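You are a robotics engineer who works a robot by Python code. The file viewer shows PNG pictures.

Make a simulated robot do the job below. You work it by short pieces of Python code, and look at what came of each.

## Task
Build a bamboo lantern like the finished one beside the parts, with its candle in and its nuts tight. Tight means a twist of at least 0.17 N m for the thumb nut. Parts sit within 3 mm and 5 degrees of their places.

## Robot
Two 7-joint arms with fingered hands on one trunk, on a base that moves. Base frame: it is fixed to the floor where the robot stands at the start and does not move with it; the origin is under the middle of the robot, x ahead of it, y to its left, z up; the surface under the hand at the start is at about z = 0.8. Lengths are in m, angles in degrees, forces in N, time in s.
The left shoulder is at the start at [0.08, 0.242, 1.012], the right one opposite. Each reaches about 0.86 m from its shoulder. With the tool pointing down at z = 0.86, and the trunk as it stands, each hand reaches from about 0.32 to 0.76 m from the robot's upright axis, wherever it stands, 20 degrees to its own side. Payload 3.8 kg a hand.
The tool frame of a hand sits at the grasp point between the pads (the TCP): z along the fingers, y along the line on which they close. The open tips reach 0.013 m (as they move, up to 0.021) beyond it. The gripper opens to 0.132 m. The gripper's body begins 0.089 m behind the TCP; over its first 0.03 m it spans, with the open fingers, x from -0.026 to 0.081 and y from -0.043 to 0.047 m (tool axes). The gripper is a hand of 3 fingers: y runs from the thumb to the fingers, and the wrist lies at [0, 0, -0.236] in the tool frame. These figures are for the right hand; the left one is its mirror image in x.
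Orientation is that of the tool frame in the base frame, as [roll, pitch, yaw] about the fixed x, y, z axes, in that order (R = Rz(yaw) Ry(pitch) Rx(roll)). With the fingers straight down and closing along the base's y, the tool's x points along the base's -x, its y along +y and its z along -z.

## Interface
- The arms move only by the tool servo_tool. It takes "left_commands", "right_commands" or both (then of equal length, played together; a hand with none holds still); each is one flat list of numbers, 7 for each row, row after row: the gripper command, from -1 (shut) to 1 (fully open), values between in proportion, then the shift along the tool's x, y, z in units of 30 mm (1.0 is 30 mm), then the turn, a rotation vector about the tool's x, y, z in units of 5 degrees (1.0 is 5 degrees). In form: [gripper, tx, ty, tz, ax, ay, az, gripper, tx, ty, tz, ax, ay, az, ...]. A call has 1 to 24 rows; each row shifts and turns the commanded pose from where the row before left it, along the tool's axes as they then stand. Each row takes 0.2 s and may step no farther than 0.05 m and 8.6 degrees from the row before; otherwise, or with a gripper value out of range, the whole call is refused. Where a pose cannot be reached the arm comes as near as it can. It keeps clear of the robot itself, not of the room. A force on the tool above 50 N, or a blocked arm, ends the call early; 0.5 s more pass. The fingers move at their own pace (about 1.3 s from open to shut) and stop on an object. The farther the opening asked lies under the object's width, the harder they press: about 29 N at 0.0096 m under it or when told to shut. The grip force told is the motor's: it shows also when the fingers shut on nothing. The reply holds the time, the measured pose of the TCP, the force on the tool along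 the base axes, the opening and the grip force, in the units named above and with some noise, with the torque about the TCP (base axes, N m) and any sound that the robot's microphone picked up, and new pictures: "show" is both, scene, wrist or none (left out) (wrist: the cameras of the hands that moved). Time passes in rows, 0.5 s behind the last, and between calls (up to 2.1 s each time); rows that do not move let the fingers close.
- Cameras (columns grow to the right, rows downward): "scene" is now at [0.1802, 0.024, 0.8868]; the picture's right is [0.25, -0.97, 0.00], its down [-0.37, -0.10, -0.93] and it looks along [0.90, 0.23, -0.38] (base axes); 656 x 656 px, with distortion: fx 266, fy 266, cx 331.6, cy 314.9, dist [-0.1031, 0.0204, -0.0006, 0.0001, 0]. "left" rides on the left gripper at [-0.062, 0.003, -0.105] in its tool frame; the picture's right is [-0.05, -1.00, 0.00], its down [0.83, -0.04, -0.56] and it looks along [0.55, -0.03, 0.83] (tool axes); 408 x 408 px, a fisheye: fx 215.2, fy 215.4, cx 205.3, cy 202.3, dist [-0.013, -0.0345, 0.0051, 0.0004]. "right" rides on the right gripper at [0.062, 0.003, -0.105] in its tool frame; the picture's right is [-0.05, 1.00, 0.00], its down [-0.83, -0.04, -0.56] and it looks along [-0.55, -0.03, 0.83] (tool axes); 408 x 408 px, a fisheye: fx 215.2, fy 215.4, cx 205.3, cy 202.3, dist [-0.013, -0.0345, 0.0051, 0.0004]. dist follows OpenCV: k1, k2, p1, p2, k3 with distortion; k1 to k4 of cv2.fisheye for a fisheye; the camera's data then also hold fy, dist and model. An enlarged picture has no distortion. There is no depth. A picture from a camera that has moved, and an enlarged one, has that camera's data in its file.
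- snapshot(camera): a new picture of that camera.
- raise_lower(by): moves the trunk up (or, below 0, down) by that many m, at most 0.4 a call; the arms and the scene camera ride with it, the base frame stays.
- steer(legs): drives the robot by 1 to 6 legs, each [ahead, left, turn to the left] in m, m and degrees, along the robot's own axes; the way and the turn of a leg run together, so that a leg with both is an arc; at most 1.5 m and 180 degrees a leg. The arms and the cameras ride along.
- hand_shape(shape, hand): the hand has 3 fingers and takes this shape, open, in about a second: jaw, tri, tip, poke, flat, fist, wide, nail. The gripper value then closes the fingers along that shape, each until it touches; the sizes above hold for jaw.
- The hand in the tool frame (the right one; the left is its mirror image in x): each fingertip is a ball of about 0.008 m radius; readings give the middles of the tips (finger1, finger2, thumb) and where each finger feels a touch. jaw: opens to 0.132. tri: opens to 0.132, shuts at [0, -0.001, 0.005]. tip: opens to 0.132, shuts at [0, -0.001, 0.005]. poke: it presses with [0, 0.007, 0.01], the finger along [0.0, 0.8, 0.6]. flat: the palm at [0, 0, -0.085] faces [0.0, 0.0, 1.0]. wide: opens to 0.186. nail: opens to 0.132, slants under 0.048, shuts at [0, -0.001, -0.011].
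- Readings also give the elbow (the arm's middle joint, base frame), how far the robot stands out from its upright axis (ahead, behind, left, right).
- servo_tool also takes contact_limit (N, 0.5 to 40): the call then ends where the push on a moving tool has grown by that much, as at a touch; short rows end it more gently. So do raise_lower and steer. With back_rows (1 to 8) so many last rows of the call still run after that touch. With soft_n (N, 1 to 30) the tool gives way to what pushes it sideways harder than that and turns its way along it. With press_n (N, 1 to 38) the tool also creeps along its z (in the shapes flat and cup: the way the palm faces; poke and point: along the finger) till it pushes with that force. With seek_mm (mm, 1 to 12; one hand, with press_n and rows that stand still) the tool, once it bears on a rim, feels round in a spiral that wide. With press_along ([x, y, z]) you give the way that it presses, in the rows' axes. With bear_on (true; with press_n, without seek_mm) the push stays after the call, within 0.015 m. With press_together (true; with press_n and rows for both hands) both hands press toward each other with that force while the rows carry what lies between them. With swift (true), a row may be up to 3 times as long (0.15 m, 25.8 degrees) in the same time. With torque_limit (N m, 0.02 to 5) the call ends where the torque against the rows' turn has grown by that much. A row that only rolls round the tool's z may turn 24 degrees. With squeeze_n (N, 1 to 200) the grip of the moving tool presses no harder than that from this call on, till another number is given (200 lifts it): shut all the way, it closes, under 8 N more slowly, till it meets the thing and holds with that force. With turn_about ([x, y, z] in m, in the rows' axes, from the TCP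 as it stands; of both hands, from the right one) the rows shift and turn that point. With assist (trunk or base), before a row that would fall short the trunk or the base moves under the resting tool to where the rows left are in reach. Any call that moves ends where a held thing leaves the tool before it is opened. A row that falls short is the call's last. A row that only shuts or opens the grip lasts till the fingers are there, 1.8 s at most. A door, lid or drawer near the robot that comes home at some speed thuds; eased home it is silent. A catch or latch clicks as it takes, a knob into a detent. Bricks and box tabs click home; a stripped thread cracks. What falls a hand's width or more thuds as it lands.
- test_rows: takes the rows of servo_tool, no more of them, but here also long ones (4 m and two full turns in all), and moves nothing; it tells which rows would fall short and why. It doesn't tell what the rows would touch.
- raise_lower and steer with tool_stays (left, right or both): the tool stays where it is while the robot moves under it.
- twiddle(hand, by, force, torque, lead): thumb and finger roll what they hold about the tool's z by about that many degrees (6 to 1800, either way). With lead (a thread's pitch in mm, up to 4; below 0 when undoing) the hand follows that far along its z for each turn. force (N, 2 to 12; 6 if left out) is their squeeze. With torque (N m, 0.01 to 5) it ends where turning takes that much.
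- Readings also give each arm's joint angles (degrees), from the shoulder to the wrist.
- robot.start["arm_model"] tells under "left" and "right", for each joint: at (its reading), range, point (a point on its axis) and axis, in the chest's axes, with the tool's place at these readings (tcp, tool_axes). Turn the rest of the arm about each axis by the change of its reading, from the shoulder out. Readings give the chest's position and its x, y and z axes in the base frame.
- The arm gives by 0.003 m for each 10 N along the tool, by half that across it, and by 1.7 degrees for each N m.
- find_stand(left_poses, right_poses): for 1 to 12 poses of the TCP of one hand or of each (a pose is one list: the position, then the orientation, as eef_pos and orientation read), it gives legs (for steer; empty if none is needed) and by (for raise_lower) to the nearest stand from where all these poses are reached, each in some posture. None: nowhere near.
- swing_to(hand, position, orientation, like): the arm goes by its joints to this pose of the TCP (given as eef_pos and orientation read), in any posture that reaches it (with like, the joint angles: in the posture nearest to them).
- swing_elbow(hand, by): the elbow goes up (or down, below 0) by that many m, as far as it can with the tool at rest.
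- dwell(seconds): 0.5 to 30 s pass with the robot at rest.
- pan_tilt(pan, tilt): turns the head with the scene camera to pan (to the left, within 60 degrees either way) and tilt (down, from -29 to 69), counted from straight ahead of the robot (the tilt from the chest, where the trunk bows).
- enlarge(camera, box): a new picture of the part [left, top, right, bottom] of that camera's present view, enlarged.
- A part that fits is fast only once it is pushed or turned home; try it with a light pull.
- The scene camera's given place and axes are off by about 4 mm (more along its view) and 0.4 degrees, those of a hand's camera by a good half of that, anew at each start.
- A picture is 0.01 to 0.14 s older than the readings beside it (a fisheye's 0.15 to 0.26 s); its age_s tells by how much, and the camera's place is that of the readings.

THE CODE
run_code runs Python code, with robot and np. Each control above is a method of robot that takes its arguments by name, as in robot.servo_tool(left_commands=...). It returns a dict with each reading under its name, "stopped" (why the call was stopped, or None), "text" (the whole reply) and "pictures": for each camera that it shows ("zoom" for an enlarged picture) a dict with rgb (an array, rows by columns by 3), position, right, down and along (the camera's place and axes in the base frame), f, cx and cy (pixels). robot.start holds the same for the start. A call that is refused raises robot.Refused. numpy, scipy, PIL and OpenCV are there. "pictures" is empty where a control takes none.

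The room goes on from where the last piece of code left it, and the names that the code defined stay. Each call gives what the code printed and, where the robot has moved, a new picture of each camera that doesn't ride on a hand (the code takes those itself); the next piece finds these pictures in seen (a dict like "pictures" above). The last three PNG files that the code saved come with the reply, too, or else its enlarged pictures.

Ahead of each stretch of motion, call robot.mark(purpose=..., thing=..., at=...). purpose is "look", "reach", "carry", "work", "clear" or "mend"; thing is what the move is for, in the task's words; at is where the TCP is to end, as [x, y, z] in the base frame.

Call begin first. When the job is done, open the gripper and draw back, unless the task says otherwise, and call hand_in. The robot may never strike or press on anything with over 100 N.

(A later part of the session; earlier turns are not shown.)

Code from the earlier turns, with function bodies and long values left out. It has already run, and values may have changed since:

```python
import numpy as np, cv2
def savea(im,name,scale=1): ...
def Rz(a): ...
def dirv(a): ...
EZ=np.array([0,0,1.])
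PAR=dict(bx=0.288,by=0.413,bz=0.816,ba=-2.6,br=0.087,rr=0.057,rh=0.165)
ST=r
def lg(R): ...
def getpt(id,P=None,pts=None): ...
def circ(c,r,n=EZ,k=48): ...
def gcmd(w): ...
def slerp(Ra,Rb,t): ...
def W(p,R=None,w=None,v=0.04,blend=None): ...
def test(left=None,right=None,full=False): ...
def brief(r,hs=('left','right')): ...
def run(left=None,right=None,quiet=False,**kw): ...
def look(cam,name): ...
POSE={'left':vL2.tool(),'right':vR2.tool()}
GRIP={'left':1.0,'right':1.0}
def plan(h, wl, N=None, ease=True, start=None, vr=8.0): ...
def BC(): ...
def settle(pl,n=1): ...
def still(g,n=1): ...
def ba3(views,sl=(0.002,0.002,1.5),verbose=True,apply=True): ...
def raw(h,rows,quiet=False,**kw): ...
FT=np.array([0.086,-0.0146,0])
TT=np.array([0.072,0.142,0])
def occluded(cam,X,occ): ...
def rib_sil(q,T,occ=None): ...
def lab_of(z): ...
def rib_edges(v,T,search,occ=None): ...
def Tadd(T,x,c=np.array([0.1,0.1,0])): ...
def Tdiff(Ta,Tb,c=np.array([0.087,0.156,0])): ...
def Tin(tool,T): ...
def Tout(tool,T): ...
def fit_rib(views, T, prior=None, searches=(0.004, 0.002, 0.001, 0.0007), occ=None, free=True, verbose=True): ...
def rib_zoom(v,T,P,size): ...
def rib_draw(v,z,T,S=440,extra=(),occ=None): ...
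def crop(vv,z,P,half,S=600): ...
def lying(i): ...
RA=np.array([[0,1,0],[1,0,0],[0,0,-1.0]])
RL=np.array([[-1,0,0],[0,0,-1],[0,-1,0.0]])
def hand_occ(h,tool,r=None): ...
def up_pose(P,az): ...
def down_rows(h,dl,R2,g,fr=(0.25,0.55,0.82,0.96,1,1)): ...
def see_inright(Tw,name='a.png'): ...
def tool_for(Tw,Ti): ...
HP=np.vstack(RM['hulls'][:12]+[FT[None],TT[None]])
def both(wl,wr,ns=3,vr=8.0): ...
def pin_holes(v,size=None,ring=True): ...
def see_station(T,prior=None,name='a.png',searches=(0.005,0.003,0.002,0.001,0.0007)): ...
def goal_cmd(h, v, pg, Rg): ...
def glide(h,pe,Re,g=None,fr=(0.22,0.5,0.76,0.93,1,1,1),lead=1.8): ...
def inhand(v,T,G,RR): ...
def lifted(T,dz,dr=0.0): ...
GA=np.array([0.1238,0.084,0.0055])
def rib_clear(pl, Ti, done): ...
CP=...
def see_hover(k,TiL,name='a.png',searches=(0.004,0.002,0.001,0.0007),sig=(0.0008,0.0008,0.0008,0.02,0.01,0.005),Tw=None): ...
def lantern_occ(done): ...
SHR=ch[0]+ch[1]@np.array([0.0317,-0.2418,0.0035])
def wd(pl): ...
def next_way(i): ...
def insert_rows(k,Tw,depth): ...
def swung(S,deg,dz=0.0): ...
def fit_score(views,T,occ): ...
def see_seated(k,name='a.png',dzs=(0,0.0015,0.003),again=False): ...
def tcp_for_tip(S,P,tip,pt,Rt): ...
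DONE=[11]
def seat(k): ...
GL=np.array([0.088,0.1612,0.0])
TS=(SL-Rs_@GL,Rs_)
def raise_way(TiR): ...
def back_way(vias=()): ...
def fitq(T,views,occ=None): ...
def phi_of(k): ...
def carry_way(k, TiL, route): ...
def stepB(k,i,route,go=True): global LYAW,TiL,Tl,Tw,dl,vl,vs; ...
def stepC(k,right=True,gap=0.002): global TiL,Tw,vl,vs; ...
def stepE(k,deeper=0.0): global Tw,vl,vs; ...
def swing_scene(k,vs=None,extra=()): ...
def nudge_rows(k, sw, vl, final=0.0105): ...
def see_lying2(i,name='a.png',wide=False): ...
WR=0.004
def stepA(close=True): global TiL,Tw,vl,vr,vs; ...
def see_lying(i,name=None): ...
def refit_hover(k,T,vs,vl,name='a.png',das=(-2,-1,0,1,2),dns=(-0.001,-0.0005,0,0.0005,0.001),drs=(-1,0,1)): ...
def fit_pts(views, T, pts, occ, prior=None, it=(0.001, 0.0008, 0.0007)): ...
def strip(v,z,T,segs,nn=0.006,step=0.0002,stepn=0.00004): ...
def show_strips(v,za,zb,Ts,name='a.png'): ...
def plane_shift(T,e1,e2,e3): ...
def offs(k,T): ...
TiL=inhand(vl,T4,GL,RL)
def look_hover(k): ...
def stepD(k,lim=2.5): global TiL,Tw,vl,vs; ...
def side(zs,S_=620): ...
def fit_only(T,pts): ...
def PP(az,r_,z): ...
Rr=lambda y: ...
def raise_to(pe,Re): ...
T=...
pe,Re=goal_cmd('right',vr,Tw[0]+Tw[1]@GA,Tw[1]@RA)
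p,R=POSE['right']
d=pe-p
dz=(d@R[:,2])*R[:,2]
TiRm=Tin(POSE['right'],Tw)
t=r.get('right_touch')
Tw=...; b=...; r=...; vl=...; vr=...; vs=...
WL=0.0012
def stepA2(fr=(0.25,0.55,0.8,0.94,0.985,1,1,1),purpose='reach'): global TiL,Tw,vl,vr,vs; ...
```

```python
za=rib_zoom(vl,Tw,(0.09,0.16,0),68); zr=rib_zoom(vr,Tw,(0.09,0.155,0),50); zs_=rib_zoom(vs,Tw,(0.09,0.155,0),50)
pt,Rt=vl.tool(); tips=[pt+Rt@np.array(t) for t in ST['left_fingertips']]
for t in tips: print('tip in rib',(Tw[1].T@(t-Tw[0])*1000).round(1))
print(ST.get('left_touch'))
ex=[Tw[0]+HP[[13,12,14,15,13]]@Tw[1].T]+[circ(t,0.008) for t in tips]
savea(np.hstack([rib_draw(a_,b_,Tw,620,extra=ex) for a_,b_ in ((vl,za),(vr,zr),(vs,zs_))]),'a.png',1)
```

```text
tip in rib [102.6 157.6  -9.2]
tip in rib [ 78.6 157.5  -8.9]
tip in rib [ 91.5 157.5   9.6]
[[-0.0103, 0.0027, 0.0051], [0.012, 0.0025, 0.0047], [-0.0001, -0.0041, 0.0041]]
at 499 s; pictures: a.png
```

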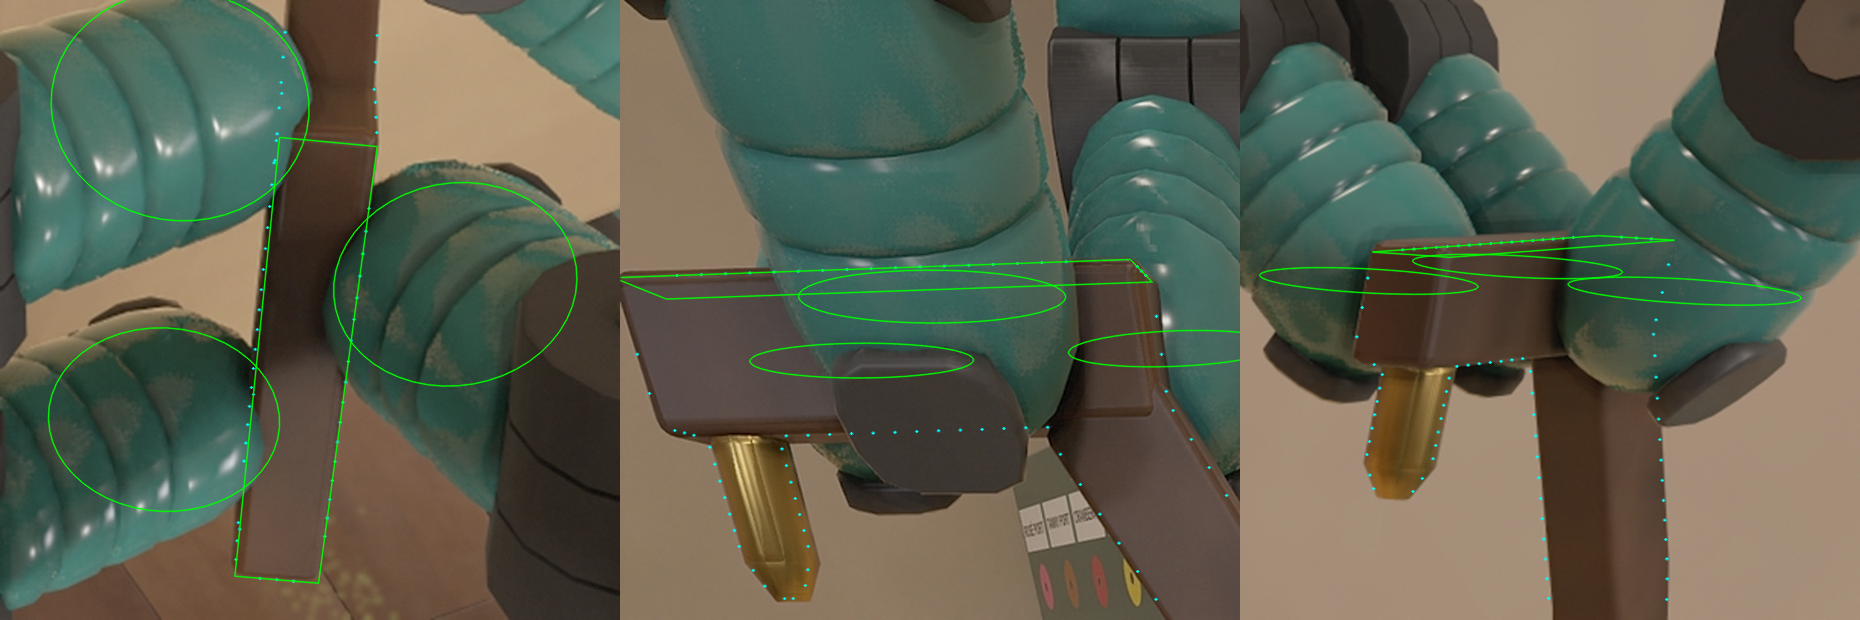

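```python
LOG=[]
def elog(h='left',tag=''):
    e=np.array(ST[h+'_eef_pos'])-POSE[h][0]; LOG.append((h,tag,e)); print(h,tag,'reading - command',(e*1000).round(1))
elog('left','station'); inhand(vr,Tw,GA,RA)
robot.mark(purpose='mend',thing='rib',at=list(POSE['left'][0]))
r=raw('right',still(gcmd(WR),1),squeeze_n=14,quiet=True); t=r.get('right_touch'); print('right',r['right_gripper_width'],r['right_finger_force'],t)
if r['right_finger_force']>3.5 and t and all(x is not None for x in t):
    p,R=POSE['left']; g_=gcmd(0.016); pe=p+Tw[1]@np.array([-0.003,-0.0003,0.0005])
    r=run(left=[(p,R,g_),(p+0.5*(pe-p),R,g_),(pe,R,g_),(pe,R,g_),(pe,R,g_)],quiet=True); elog('left','shifted')
    Tw,vs,vl,vr=see_station(Tw,searches=(0.004,0.003,0.002,0.001,0.0007)); inhand(vl,Tw,GL,RL); inhand(vr,Tw,GA,RA)
```

```text
left station reading - command [0.4 0.9 0.4]
right TCP in rib (r,h,n) - nominal [ 0.4 -1.3 -6.1] rib rot [-2.42  0.51 -1.35]
right 0.006 9.6 [[0.0095, 0.0038, -0.0034], None, None]
at 501 s; pictures: scene
```

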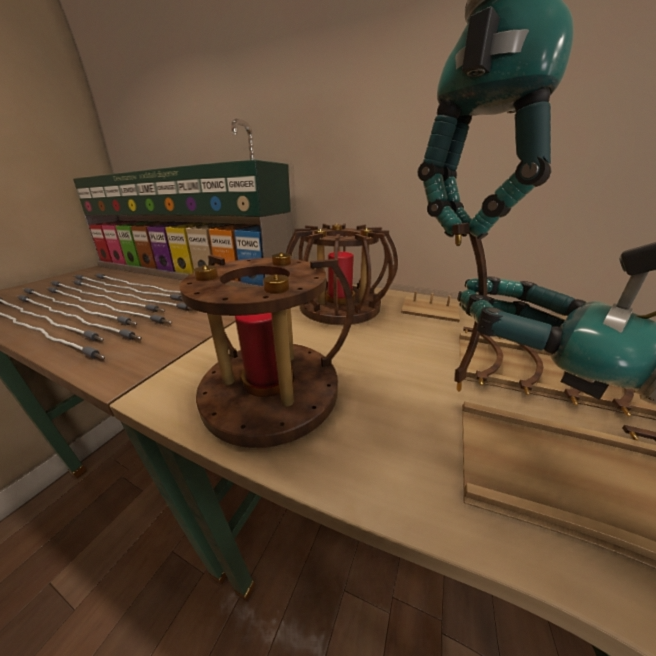

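```python
print(ST['left_fingertips'],ST.get('left_touch'),ST['left_gripper_width'],ST['left_finger_force'],ST['right_fingertips'],ST['left_ft_force'])
vs=look('scene','Ss'); vl=look('left','Ls'); vr=look('right','Rs'); pin_holes(vs); pin_holes(vl,80); pin_holes(vr,70,False)
T=Tadd(Tw,np.r_[0,0,0,np.radians(-7),0,0],c=GL)
zA=rib_zoom(vs,T,(0.10,0.08,0),200); zC=rib_zoom(vl,T,(0.1,0.14,0),130); zD=rib_zoom(vr,T,(0.10,0.09,0),300)
occ=np.vstack([hand_occ('left',vl.tool()),hand_occ('right',vr.tool())])
c=[(fit_score([vs,vl],Tadd(Tw,np.r_[0,0,0,np.radians(a_),np.radians(b_),0],c=GL),occ),a_,b_) for a_ in np.arange(-11,-3,0.7) for b_ in (-4,-2,0,2)]; print(sorted(c)[-3:])
_,a_,b_=max(c); T=fit_rib([vs,vl,vr],Tadd(Tw,np.r_[0,0,0,np.radians(a_),np.radians(b_),0],c=GL),occ=occ,searches=(0.004,0.003,0.002,0.001))
inhand(vl,T,GL,RL); inhand(vr,T,GA,RA)
savea(np.hstack([rib_draw(a_,b_,T,620,occ=occ) for a_,b_ in ((vs,zA),(vl,zC),(vr,zD))]),'a.png',1)
```

```text
[[-0.0123, 0.0079, 0.0037], [0.0117, 0.0086, 0.0043], [0.0001, -0.0094, 0.003]] [[-0.0103, 0.0017, 0.0039], [0.0118, 0.0044, 0.0037], [-0.0011, -0.0038, 0.004]] 0.0028 11.8 [[0.0116, 0.0062, 0.0013], [-0.0122, 0.0032, 0.0018], [0.0001, -0.0045, 0.0017]] [-0.4, -0.7, -0.5]
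[(np.float64(98.14873759391203), np.float64(-7.5000000000000036), -2), (np.float64(99.36485607700286), np.float64(-7.5000000000000036), -4), (np.float64(100.53563892668221), np.float64(-8.900000000000002), -2)]
rib fit [('scene', 178, 138, 0.21, 14, [0.1, 0.1, 0.0], [-0.02, -0.0, 0.01]), ('left', 76, 47, 0.18, 6, [0.7, 0.1, 0.9], [0.1, -0.04, 0.05]), ('right', 298, 119, 0.49, 2, [0.3, 0.0, 1.5], [0.09, -0.03, -0.1])] sd foot,top [[0.19, 0.13, 0.15], [0.21, 0.13, 0.16]]
left TCP in rib (r,h,n) - nominal [2.1 0.1 0.2] rib rot [-9.46 -4.22  2.86]
right TCP in rib (r,h,n) - nominal [ -2.4  -2.  -16.8] rib rot [-10.82  -1.04   0.71]
at 501 s; pictures: a.png
```

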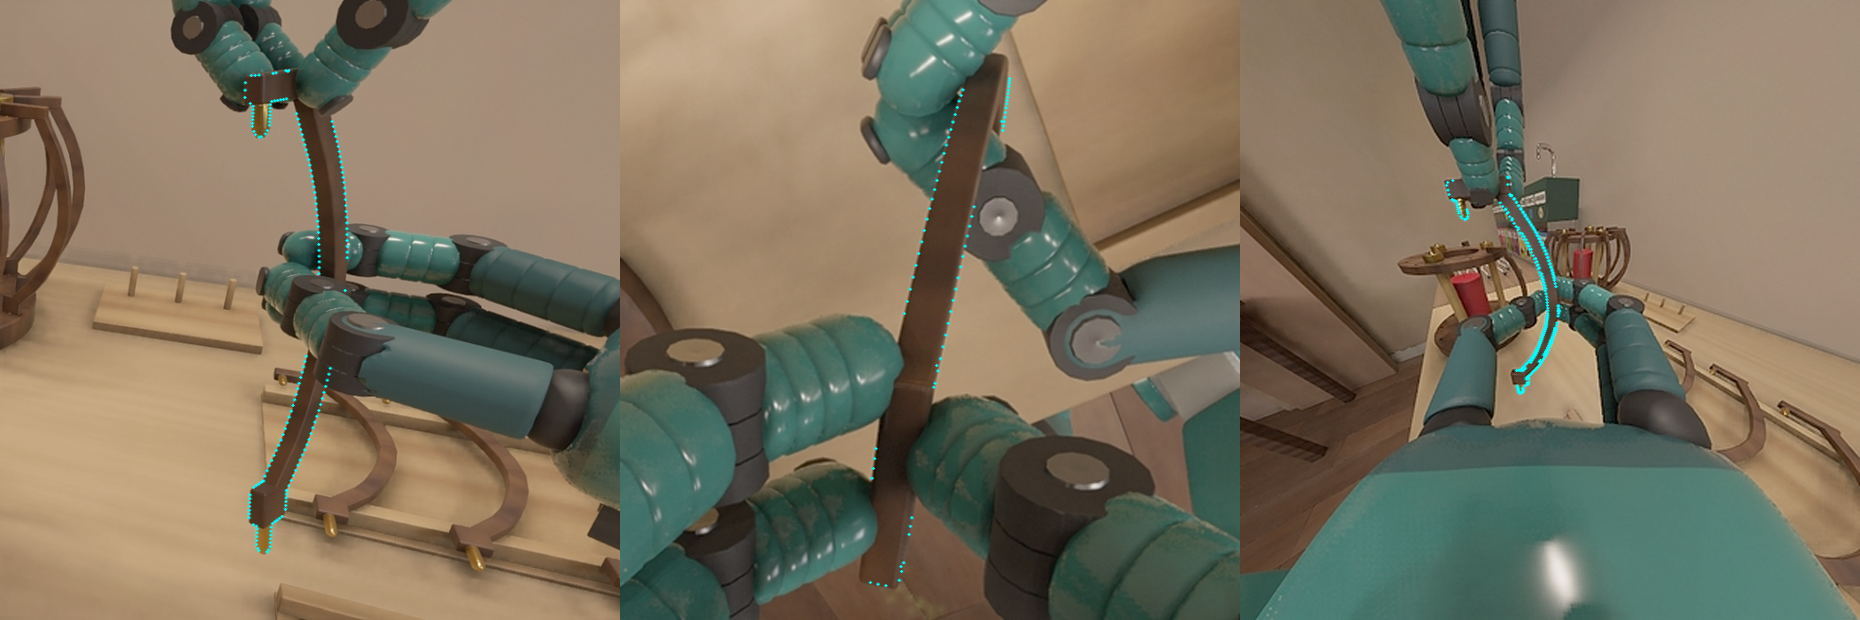

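```python
p,R=POSE['right']; g_=gcmd(0.030); pe=p-0.007*R[:,2]
robot.mark(purpose='mend',thing='rib',at=list(pe))
r=run(right=[(p,R,g_),(p,R,g_),(p+0.5*(pe-p),R,g_),(pe,R,g_),(pe,R,g_),(pe,R,g_),(pe,R,g_)],quiet=True); print(r['left_fingertips'],r.get('left_touch'),r['left_gripper_width'],r['left_finger_force'])
def see_station_wide(T0,c0=GL,rolls=np.arange(-10,3.1,0.8),sw=(-3,0,3),pit=(-1.5,0,1.5),name='a.png'):
    vs=look('scene','Ss'); vl=look('left','Ls'); vr=look('right','Rs'); pin_holes(vs); pin_holes(vl,80); pin_holes(vr,70,False)
    T=Tadd(T0,np.r_[0,0,0,np.radians(np.mean(rolls)),0,0],c=c0)
    zs=[rib_zoom(vs,T,P,s) for P,s in (((0.10,0.025,0),130),((0.10,0.125,0),120))]; zl=[rib_zoom(vl,T,(0.10,0.14,0),130)]; zr=[rib_zoom(vr,T,P,s) for P,s in (((0.10,0.02,0),110),((0.10,0.13,0),170))]
    occ=np.vstack([hand_occ('right',vr.tool()),hand_occ('left',vl.tool())])
    mk=lambda a_,b_,c_: Tadd(T0,np.r_[0,0,0,np.radians([a_,b_,c_])],c=c0)
    c=[(fit_score([vs,vl,vr],mk(a_,b_,c_),occ),a_,b_,c_) for a_ in rolls for b_ in sw for c_ in pit]; print(np.round(sorted(c)[-3:],1).tolist())
    T=fit_rib([vs,vl,vr],mk(*max(c)[1:]),occ=occ,searches=(0.003,0.002,0.0015,0.001,0.0007))
    if name: savea(np.hstack([rib_draw(vv,z,T,360,occ=occ) for vv,Z in ((vs,zs),(vl,zl),(vr,zr)) for z in Z]),name,1)
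    return T,vs,vl,vr
Tw,vs,vl,vr=see_station_wide(Tw); inhand(vl,Tw,GL,RL); inhand(vr,Tw,GA,RA); elog('right','back')
```

```text
[[-0.0123, 0.0079, 0.0037], [0.0117, 0.0086, 0.0043], [0.0002, -0.0102, 0.0045]] [[-0.0104, 0.0018, 0.0045], [0.0126, 0.0025, 0.0038], [0.0006, -0.0049, 0.0034]] 0.0032 11.8
[[227.0, -3.6, 0.0, -1.5], [260.6, -2.8, 0.0, 0.0], [264.6, -3.6, 0.0, 0.0]]
rib fit [('scene', 181, 161, 0.16, 14, [-0.1, 0.0, -0.0], [0.0, -0.01, -0.01]), ('left', 138, 130, 0.08, 6, [0.9, -0.2, 0.7], [0.06, -0.05, 0.04]), ('right', 304, 136, 0.34, 1, [0.5, 1.4, 2.0], [-0.02, -0.05, -0.04])] sd foot,top [[0.17, 0.14, 0.14], [0.19, 0.13, 0.15]]
left TCP in rib (r,h,n) - nominal [ 2.  -0.  -0.4] rib rot [-4.59 -2.72  0.21]
right TCP in rib (r,h,n) - nominal [ 1.4 -1.2 -3.4] rib rot [-5.87  0.36 -2.2 ]
right back reading - command [-0.4  0.  -0.2]
at 503 s; pictures: scene, a.png
```

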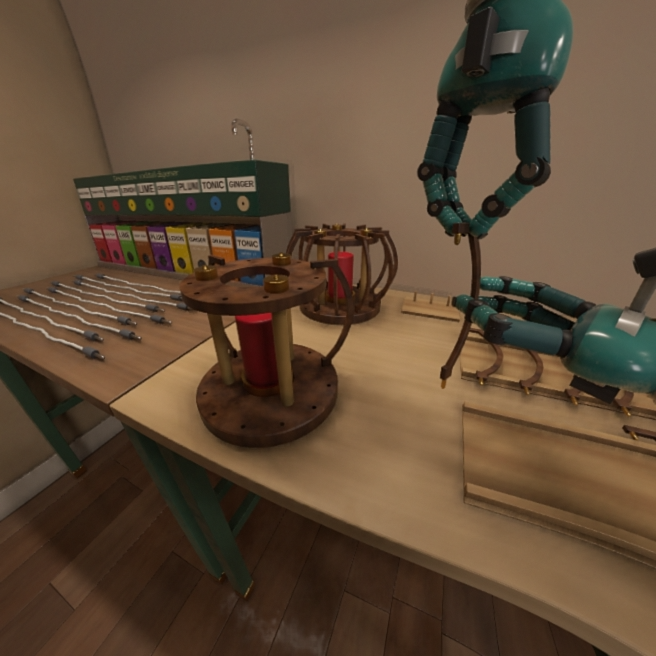

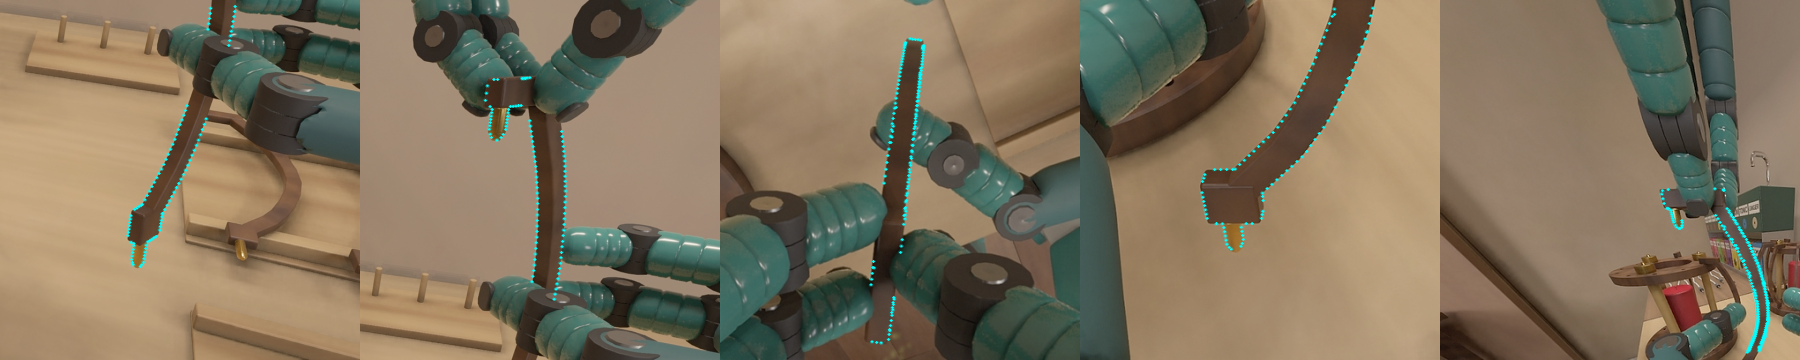

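```python
pe,Re=goal_cmd('right',vr,Tw[0]+Tw[1]@GA,Tw[1]@RA); p,R=POSE['right']
b=[(p+(pe-p)*f,slerp(R,Re,f),GRIP['right']) for f in (0.4,0.85,1,1,1)]
robot.mark(purpose='mend',thing='rib',at=list(pe))
r=run(right=b,quiet=True); elog('right','squared')
Tw,vs,vl,vr=see_station(Tw,searches=(0.003,0.002,0.001,0.0007)); inhand(vl,Tw,GL,RL); Ti=inhand(vr,Tw,GA,RA); e=Ti[1].T@(-Ti[0])-GA
```

```text
right squared reading - command [0.9 0.6 0.7]
rib fit [('scene', 183, 155, 0.16, 14, [-0.1, 0.0, -0.0], [0.01, -0.0, -0.02]), ('left', 139, 136, 0.08, 6, [0.8, -0.3, 0.3], [0.05, -0.04, 0.04]), ('right', 283, 197, 0.15, 2, [0.6, 1.3, 0.4], [-0.11, -0.1, -0.0])] sd foot,top [[0.16, 0.13, 0.14], [0.18, 0.13, 0.15]]
left TCP in rib (r,h,n) - nominal [ 2.1 -0.1 -0.4] rib rot [-4.56 -2.78  0.26]
right TCP in rib (r,h,n) - nominal [ 0.3 -0.7 -0.2] rib rot [ 0.24 -0.11 -0.21]
at 505 s; pictures: scene, a.png
```

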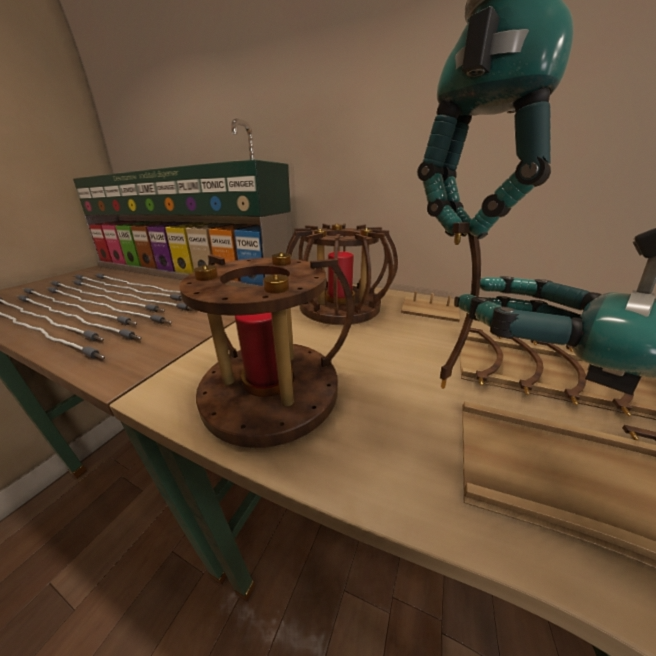

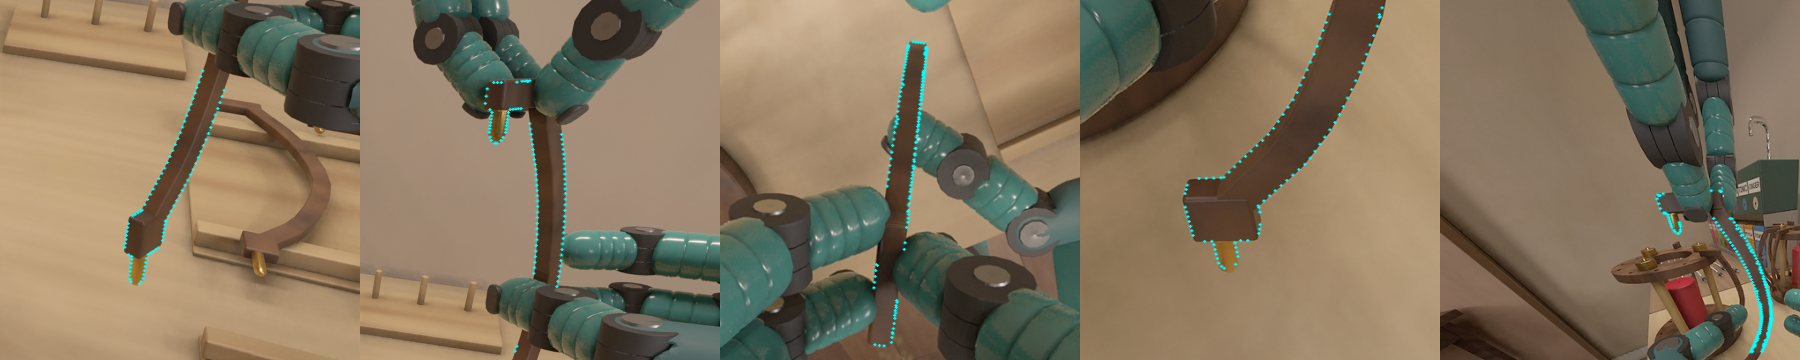

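```python
robot.mark(purpose='mend',thing='rib',at=list(POSE['right'][0]))
TiRm=Tin(POSE['right'],Tw); kin=vl.tool()[0]-np.array(ST['left_eef_pos']); print(kin*1000)
r=raw('right',still(gcmd(WR),2),squeeze_n=14,quiet=True); t=r.get('right_touch'); print('right',r['right_gripper_width'],r['right_finger_force'],t)
if r['right_finger_force']>3.5 and t and all(x is not None for x in t):
    g_=gcmd(0.022); a=[(*POSE['left'],g_)]*2; b=[(*POSE['right'],GRIP['right'])]*2
    pl0=Tw[1].T@(POSE['left'][0]-Tw[0]); Rl0=Tw[1].T@POSE['left'][1]; c0=Tw[0]+Tw[1]@GL; pl1=np.array([0.086,0.1612,0.0006])-TS[1].T@(kin+[0.0005,0.0005,0.0004])
    for f in (0.2,0.55,0.88,1,1,1,1):
        Rw=slerp(Tw[1],TS[1],f); Tf=(c0-Rw@GL,Rw)
        b.append((*tool_for(Tf,TiRm),GRIP['right'])); a.append((Tf[0]+Rw@(pl0+(pl1-pl0)*f),Rw@slerp(Rl0,RL,f),g_))
    if test(left=a,right=b):
        r=run(left=a,right=b,quiet=True); print(r['stopped'],r['right_gripper_width'],r['right_finger_force']); elog('left','regrip'); elog('right','regrip')
        Tw,vs,vl,vr=see_station(Tout(POSE['right'],TiRm),searches=(0.006,0.004,0.003,0.002,0.001,0.0007)); inhand(vl,Tw,GL,RL); inhand(vr,Tw,GA,RA)
```

```text
[ 0.5204 -0.432  -0.5767]
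right 0.0072 10.6 [[0.0107, 0.0043, 0.0038], [-0.01, 0.0046, 0.0048], [0.0007, -0.0038, 0.003]]
rows 9 | every row is in reach
None 0.0066 8.4
left regrip reading - command [0.3 0.6 0.7]
right regrip reading - command [-0.2 -0.3 -0.1]
rib fit [('scene', 196, 181, 0.14, 14, [-0.1, 0.0, 0.1], [-0.01, -0.0, -0.02]), ('left', 164, 151, 0.09, 3, [0.4, 0.2, 0.6], [0.07, -0.01, 0.02]), ('right', 237, 164, 0.18, 0, [0.4, 2.2, 1.7], [0.03, -0.02, -0.01])] sd foot,top [[0.23, 0.13, 0.16], [0.23, 0.13, 0.18]]
left TCP in rib (r,h,n) - nominal [-2.5 -0.2  0.9] rib rot [-0.99  1.62  0.09]
right TCP in rib (r,h,n) - nominal [-1.1 -1.3 -0.8] rib rot [-0.37  1.35 -0.09]
at 509 s; pictures: scene, a.png
```

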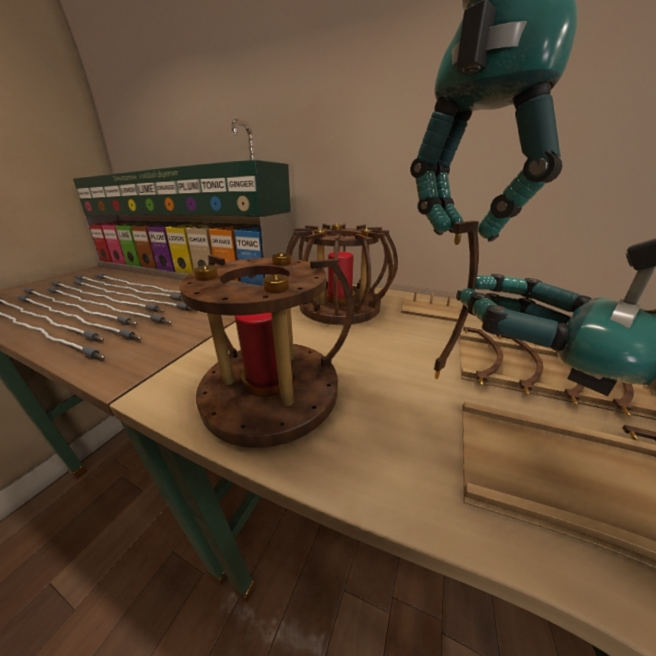

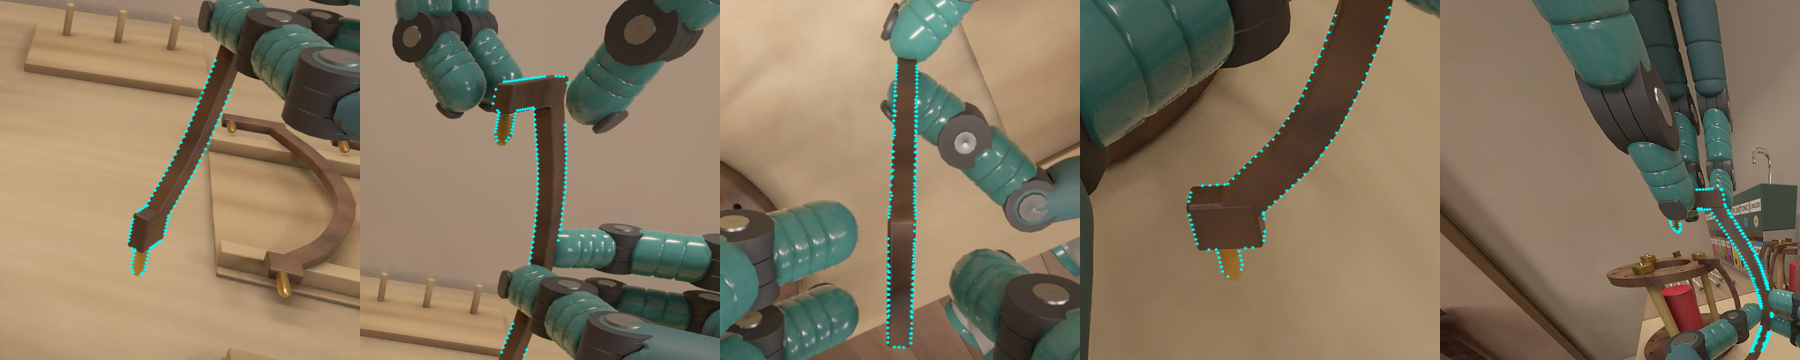

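```python
def take_over(name='a.png'):
    global Tw,vs,vl,vr,TiL
    r=raw('left',still(gcmd(WL),2),squeeze_n=12,quiet=True)
    t=r.get('left_touch'); print('left',r['left_gripper_width'],r['left_finger_force'],t,r['left_ft_force'],r['right_ft_force'])
    if not t or any(x is None for x in t) or r['left_finger_force']<4: see_station(Tw); return False
    robot.mark(purpose='clear',thing='rib',at=list(POSE['right'][0]))
    r=raw('right',still(gcmd(0.030),2),quiet=True)
    Tw,vs,vl,vr=see_station_wide(Tw,rolls=np.arange(-5,2.1,0.8),sw=(-2,0),pit=(-1,0,1),name=name); TiL=inhand(vl,Tw,GL,RL); print(r['left_fingertips'],r.get('left_touch'),r['left_gripper_width'],r['left_finger_force']); return True
print(take_over())
def los(c,P,done,skip=None):
    # least gap (mm) of the line of sight to tubes, candle, cup, ring and placed ribs
    X=P+(c-P)*np.linspace(0.005,0.6,240)[:,None]; h=X[:,2]-PAR['bz']; rr=np.hypot(*(X[:,:2]-BC()[:2]).T); o={}
    o['candle']=np.hypot(np.maximum(rr-0.024,0),np.maximum(h-0.10,0)).min(); o['cup']=np.hypot(np.maximum(rr-0.031,0),np.maximum(h-0.02,0)).min()
    o['ring']=np.hypot(np.maximum(rr-0.082,0),np.maximum(np.maximum(h-0.152,0.14-h),0)).min()
    for j in range(3): o['t%d'%j]=(np.hypot(*(X[:,:2]-getpt(('RT',j))[:2]).T)-0.0075)[h<0.15].min()
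    for j in done:
        S=seat(j); Y=S[0]+CP@S[1].T; o['r%d'%j]=np.linalg.norm(X[:,None]-Y[None],axis=2).min()-0.005
    k_=min(o,key=o.get); return round(o[k_]*1000,1),k_
cs=vs.pose(vs.d)[0]; print(cs); dn=list(DONE)
for k in (2,1,0,4,5,6,7,8,9,10): print(k,los(cs,getpt(('B',k))+0.003*EZ,dn)); dn.append(k)
print('right camera',vr.pose(vr.d)[0])
```

```text
left 0.0023 12.1 [[-0.0121, 0.0039, 0.005], [0.0109, 0.0034, 0.0047], [0.0001, -0.0027, 0.0036]] [-0.8, -0.8, -0.2] [0.8, -0.8, -0.5]
[[222.3, -3.4, -2.0, 1.0], [240.6, -1.8, 0.0, 0.0], [255.1, -1.8, 0.0, 1.0]]
rib fit [('scene', 166, 160, 0.15, 14, [-0.1, 0.0, 0.0], [-0.0, -0.01, -0.01]), ('left', 188, 186, 0.06, 5, [0.4, 0.2, 0.6], [0.02, -0.02, 0.01]), ('right', 283, 184, 0.15, 0, [0.6, 2.1, 1.3], [0.06, -0.03, -0.0])] sd foot,top [[0.2, 0.16, 0.14], [0.2, 0.16, 0.15]]
left TCP in rib (r,h,n) - nominal [-2.1  0.1  0.5] rib rot [-2.44  1.83  1.16]
[[-0.0116, 0.0097, 0.0047], [0.0123, 0.009, 0.0049], [-0.0006, -0.0091, 0.0038]] [[-0.0124, 0.0034, 0.005], [0.0112, 0.0027, 0.0041], [0.0006, -0.0026, 0.0038]] 0.0019 12.3
True
[0.0651 0.1796 1.0681]
2 (np.float64(0.0), 'candle')
1 (np.float64(-4.5), 't0')
0 (np.float64(22.9), 't2')
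4 (np.float64(8.9), 't1')
5 (np.float64(28.0), 't1')
6 (np.float64(40.0), 'r5')
7 (np.float64(39.6), 'r6')
8 (np.float64(28.6), 't2')
9 (np.float64(22.4), 'r8')
10 (np.float64(1.7), 'r9')
right camera [0.3265 0.0689 1.0255]
at 512 s; pictures: scene, a.png
```

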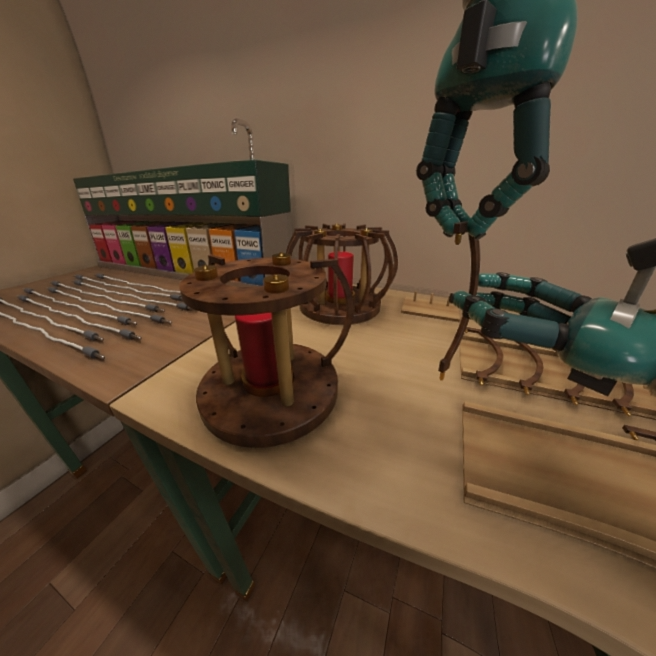

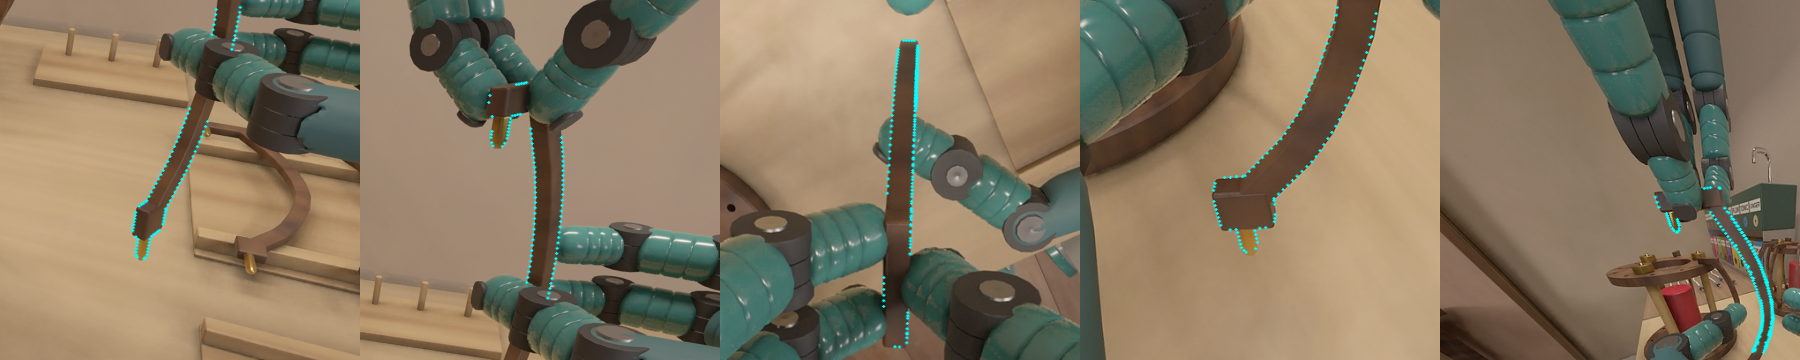

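```python
p,R=POSE['right']; wr=p-0.236*R[:,2]; CAMR=np.array([0.062,0.003,-0.105]); print(p,wr,SHR,np.linalg.norm(wr-SHR))
def view_ok(pp,RR,k,done):
    c=pp+RR@CAMR; P=getpt(('B',k))+0.004*EZ; occ=hand_occ('right',(pp,RR)); u=(P-c)/np.linalg.norm(P-c); d=occ[:,:3]-c; t=d@u
    gap=(np.linalg.norm(d-np.outer(t,u),axis=1)-occ[:,3])[t>0.02].min()
    return los(c,P,done),round(gap*1000),round(np.degrees(np.arccos(u@(RR@np.array([-0.55,-0.03,0.83]))))),round(np.linalg.norm(P-c),3)
for psi in (0,10,20,25,30,35,40):
    for sh in ((0,0,0),(-0.01,0.03,0),(-0.015,0.05,0.0)):
        RR=Rz(psi)@R; w_=wr+np.array(sh); pp=w_+0.236*RR[:,2]
        print(psi,sh,pp.round(3),view_ok(pp,RR,2,DONE),view_ok(pp,RR,1,DONE+[2])[:2],round(np.linalg.norm(w_-SHR),3))
```

```text
[0.366  0.1643 0.963 ] [ 0.2674 -0.0501  0.9647] [ 0.0086 -0.1123  1.1765] 0.34018516929354825
0 (0, 0, 0) [0.366 0.164 0.963] ((np.float64(-5.0), 't0'), 0, 20, np.float64(0.442)) ((np.float64(14.8), 't0'), -6) 0.34
0 (-0.01, 0.03, 0) [0.356 0.194 0.963] ((np.float64(-3.2), 't0'), -5, 18, np.float64(0.415)) ((np.float64(13.7), 't0'), -8) 0.34
0 (-0.015, 0.05, 0.0) [0.351 0.214 0.963] ((np.float64(-2.1), 't0'), -8, 16, np.float64(0.398)) ((np.float64(13.0), 't0'), -4) 0.342
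10 (0, 0, 0) [0.327 0.178 0.963] ((np.float64(-1.6), 't0'), 0, 11, np.float64(0.435)) ((np.float64(13.1), 't0'), 7) 0.34
10 (-0.01, 0.03, 0) [0.317 0.208 0.963] ((np.float64(0.5), 't0'), 2, 8, np.float64(0.41)) ((np.float64(11.7), 't0'), 13) 0.34
10 (-0.015, 0.05, 0.0) [0.312 0.228 0.963] ((np.float64(1.9), 't0'), 5, 7, np.float64(0.393)) ((np.float64(10.9), 't0'), 10) 0.342
20 (0, 0, 0) [0.287 0.185 0.963] ((np.float64(2.0), 't0'), 4, 10, np.float64(0.434)) ((np.float64(11.2), 't0'), 0) 0.34
20 (-0.01, 0.03, 0) [0.277 0.215 0.963] ((np.float64(4.4), 't0'), 3, 10, np.float64(0.409)) ((np.float64(9.7), 't0'), -3) 0.34
20 (-0.015, 0.05, 0.0) [0.272 0.235 0.963] ((np.float64(5.9), 't0'), -1, 10, np.float64(0.393)) ((np.float64(8.6), 't0'), -5) 0.342
25 (0, 0, 0) [0.266 0.186 0.963] ((np.float64(3.7), 't0'), -5, 14, np.float64(0.435)) ((np.float64(10.2), 't0'), -4) 0.34
25 (-0.01, 0.03, 0) [0.256 0.216 0.963] ((np.float64(6.3), 't0'), -3, 15, np.float64(0.411)) ((np.float64(8.6), 't0'), -2) 0.34
25 (-0.015, 0.05, 0.0) [0.251 0.236 0.963] ((np.float64(7.9), 't0'), -1, 15, np.float64(0.395)) ((np.float64(7.5), 't0'), -2) 0.342
30 (0, 0, 0) [0.246 0.185 0.963] ((np.float64(5.5), 't0'), -8, 19, np.float64(0.437)) ((np.float64(9.3), 't0'), -9) 0.34
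30 (-0.01, 0.03, 0) [0.236 0.215 0.963] ((np.float64(8.1), 't0'), -6, 20, np.float64(0.414)) ((np.float64(7.6), 't0'), -9) 0.34
30 (-0.015, 0.05, 0.0) [0.231 0.235 0.963] ((np.float64(9.8), 't0'), -6, 21, np.float64(0.398)) ((np.float64(6.4), 't0'), -8) 0.342
35 (0, 0, 0) [0.225 0.182 0.963] ((np.float64(7.1), 't0'), -10, 24, np.float64(0.441)) ((np.float64(8.4), 't0'), -8) 0.34
35 (-0.01, 0.03, 0) [0.215 0.212 0.963] ((np.float64(9.8), 't0'), -11, 25, np.float64(0.417)) ((np.float64(6.6), 't0'), -9) 0.34
35 (-0.015, 0.05, 0.0) [0.21  0.232 0.963] ((np.float64(8.6), 'candle'), -9, 26, np.float64(0.402)) ((np.float64(5.4), 't0'), -11) 0.342
40 (0, 0, 0) [0.205 0.177 0.963] ((np.float64(8.7), 't0'), -5, 29, np.float64(0.445)) ((np.float64(7.6), 't0'), -5) 0.34
40 (-0.01, 0.03, 0) [0.195 0.207 0.963] ((np.float64(8.8), 'candle'), -6, 31, np.float64(0.422)) ((np.float64(5.7), 't0'), -6) 0.34
40 (-0.015, 0.05, 0.0) [0.19  0.227 0.963] ((np.float64(6.4), 'candle'), -7, 32, np.float64(0.407)) ((np.float64(4.5), 't0'), -8) 0.342
at 512 s; pictures: none, as the robot has not moved
```

```python
def view_pose(cam,yaw,pit):
    z=np.r_[np.cos(np.radians(pit))*dirv(yaw)[:2],-np.sin(np.radians(pit))]; y=dirv(yaw-90); x=np.cross(y,z); RR=np.c_[x,y,z]; return np.array(cam)-RR@CAMR,RR
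B2=getpt(('B',2))
for be,d_,zc,yaw,pit in ((-103,0.35,1.02,84,15),(-103,0.33,1.02,84,18),(-103,0.31,1.01,84,16)):
    cam=np.r_[(B2+d_*dirv(be))[:2],zc]; pp,RR=view_pose(cam,yaw,pit); print(pp,view_ok(pp,RR,2,DONE),view_ok(pp,RR,1,DONE+[2]),np.linalg.norm(pp-0.236*RR[:,2]-SHR).round(3),np.hypot(*(pp-BC())[:2]).round(3),np.degrees(np.linalg.norm(lg(RR@R.T))).round())
cam=np.r_[(B2+0.33*dirv(-103))[:2],1.02]; PV,RV=view_pose(cam,84,18)
route2=[(-48,0.165,0.025),(-15,0.135,0.015),(20,0.113,0.008),(44,0.104,0.003)]
wl_,ph=carry_way(2,TiL,route2); p,R=POSE['right']
a=settle(plan('left',wl_),4); b=[(p,R,GRIP['right'])]*4+plan('right',[W(p-0.012*R[:,2]+[-0.01,0,0],slerp(R,RV,0.15),v=0.012,blend=0.01),W(PV,RV,v=0.02)],N=len(a)-8); b=settle(b,len(a)-len(b))
def gap_rr(a,b,Ti):
    o=[]
    for (p1,R1,_),(p2,R2,_) in zip(a,b):
        T=Tout((p1,R1),Ti); X=T[0]+CP@T[1].T; oc=hand_occ('right',(p2,R2)); o.append(round(((np.linalg.norm(X[:,None]-oc[None,:,:3],axis=2)-oc[:,3]).min()-0.004)*1000))
    return o
print(len(a),rib_clear(a,TiL,DONE),gap_rr(a,b,TiL)); print(test(left=a,right=b))
```

```text
[0.2655 0.2062 0.9329] ((np.float64(6.6), 't0'), 13, 22, np.float64(0.4)) ((np.float64(8.3), 't0'), 6, 22, np.float64(0.375)) 0.31 0.191 24.0
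[0.2695 0.221  0.9286] ((np.float64(6.6), 't0'), 16, 23, np.float64(0.382)) ((np.float64(8.1), 't0'), 9, 23, np.float64(0.359)) 0.315 0.176 26.0
[0.2743 0.2436 0.9215] ((np.float64(6.6), 't0'), 11, 21, np.float64(0.36)) ((np.float64(7.8), 't0'), 4, 21, np.float64(0.336)) 0.334 0.153 24.0
18 [65, 65, 62, 57, 41, 25, 28, 34, 28, 21, 14, 8, 6, 6, 6, 6, 6, 6] [7, 12, 38, 71, 104, 135, 169, 187, 204, 219, 230, 232, 221, 218, 218, 218, 218, 218]
rows 18 | every row is in reach
True
at 512 s; pictures: scene
```

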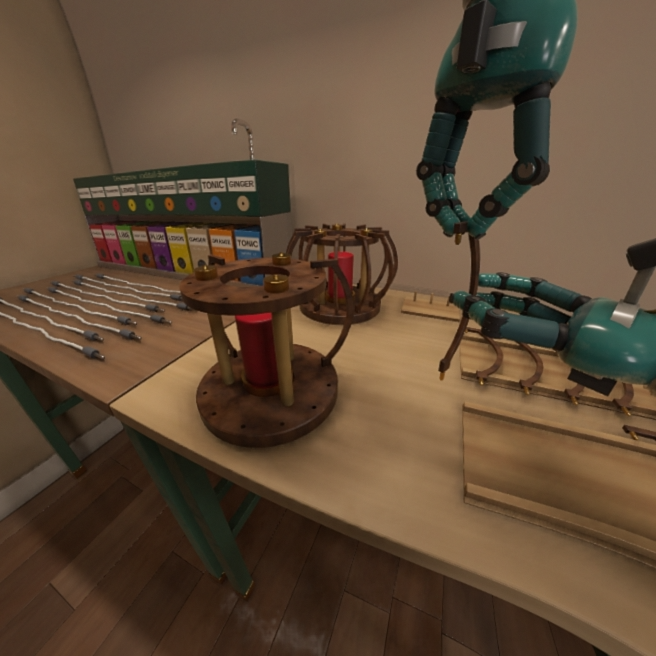

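```python
TiS=TiL; vlS=vl
robot.mark(purpose='carry',thing='rib',at=list(ph)); r=run(left=a,right=b,quiet=True); LYAW=phi_of(2)
print(r['stopped'],r['left_fingertips'],r['left_gripper_width'],r['left_finger_force']); elog('left','hover')
def look3(k,Ti,name='a.png',right=True):
    vs,vl=look_hover(k); T=Tout(vl.tool(),Ti); views=[vs,vl]; vr=None
    if right:
        vr=look('right','Rh'); pin_holes(vr,60); ba3([vr],sl=(1e-6,1e-6,1e-4),apply=False); views.append(vr)
    offs(k,T); return T,vs,vl,vr
def show3(k,T,vs,vl,vr,name='a.png',new=True):
    global ZS
    if new:
        ZS=[(vs,rib_zoom(vs,T,(0.075,0.15,0),36)),(vl,rib_zoom(vl,T,(0.10,0.14,0),120))]
        ZS+=[(vr,rib_zoom(vr,T,(0.088,-0.003,0),30)),(vr,rib_zoom(vr,T,(0.11,0.07,0),110))] if vr is not None else [(vs,rib_zoom(vs,T,(0.088,-0.003,0),36)),(vs,rib_zoom(vs,T,(0.11,0.07,0),130))]
    f=T[0]+T[1]@FT; t=T[0]+T[1]@TT; B=getpt(('B',k)); G=getpt(('G',k,'1')); ex=[circ(G,0.00285),circ(B,0.00285),np.array([t,t-(t-G)@EZ*EZ]),np.array([f,f-(f-B)@EZ*EZ])]
    occ=np.vstack([hand_occ('left',vl.tool()),lantern_occ(DONE)]+([hand_occ('right',vr.tool())] if vr is not None else []))
    if name: savea(np.hstack([rib_draw(a_,b_,T,470,extra=ex,occ=occ) for a_,b_ in ZS]),name,1)
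    return occ
T,vs,vl,vr=look3(2,TiS); occ=show3(2,T,vs,vl,vr)
```

```text
None [[-0.0116, 0.0097, 0.0047], [0.0123, 0.009, 0.0049], [-0.0006, -0.0091, 0.0038]] 0.0019 11.8
left hover reading - command [0.1 0.9 0.5]
lantern moved [-0. -0.] mm -0.0 deg; rms 0.39 [('Lh', 7, [0.8, 0.2, 0.4], [0.03, -0.02, 0.03])]
lantern moved [-0. -0.] mm 0.0 deg; rms 0.39 [('Rh', 13, [0.4, 1.1, 0.5], [0.03, -0.07, -0.03])]
foot [-1.   5.6  0.8] top [-0.2 10.3 -0.2] deg [-0.38  0.05 -0.23]
at 516 s; pictures: scene, a.png
```

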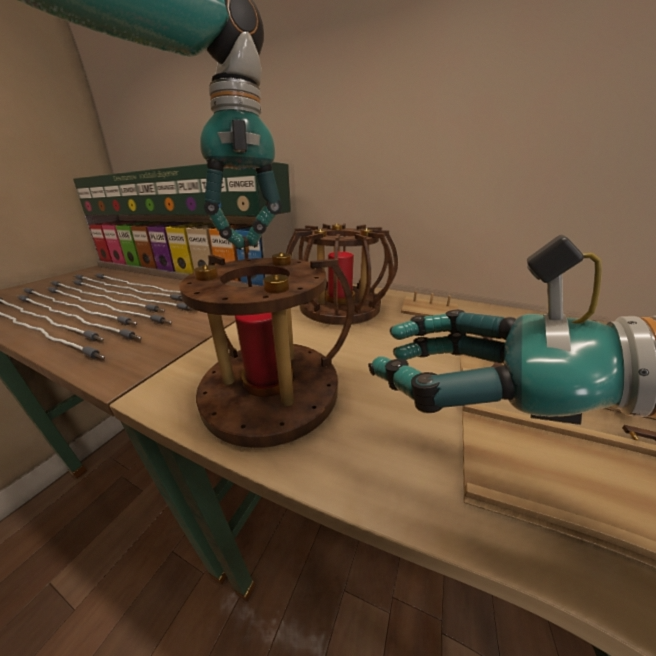

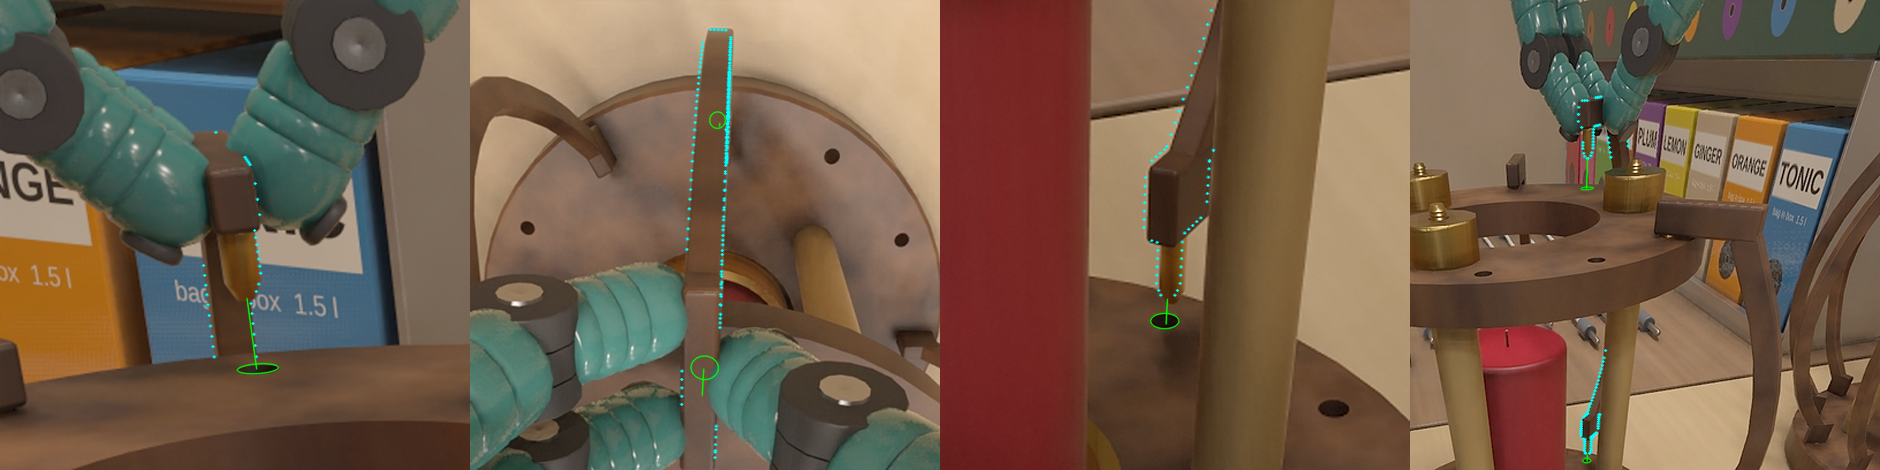

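```python
def fit3(k,T,views,occ,sig=(0.0006,0.0006,0.0006,0.008,0.012,0.006),it=(0.0015,0.001,0.0007)):
    T=fit_pts(views,T,[],occ,prior=(T,sig),it=it); offs(k,T); return T
Tw=fit3(2,T,[vs,vl,vr],occ); TiL=inhand(vl,Tw,GL,RL); show3(2,Tw,vs,vl,vr,new=False);
```

```text
cost 52.9 pts [-0.1 -0.2 -0.  -0.3 -0.3  0.4]
foot [-0.6  5.4  1.3] top [-0.3 10.1 -0.2] deg [-0.53 -0.15 -0.09]
left TCP in rib (r,h,n) - nominal [-2.1  0.2  0.6] rib rot [-2.58  1.62  1.3 ]
at 516 s; pictures: a.png
```

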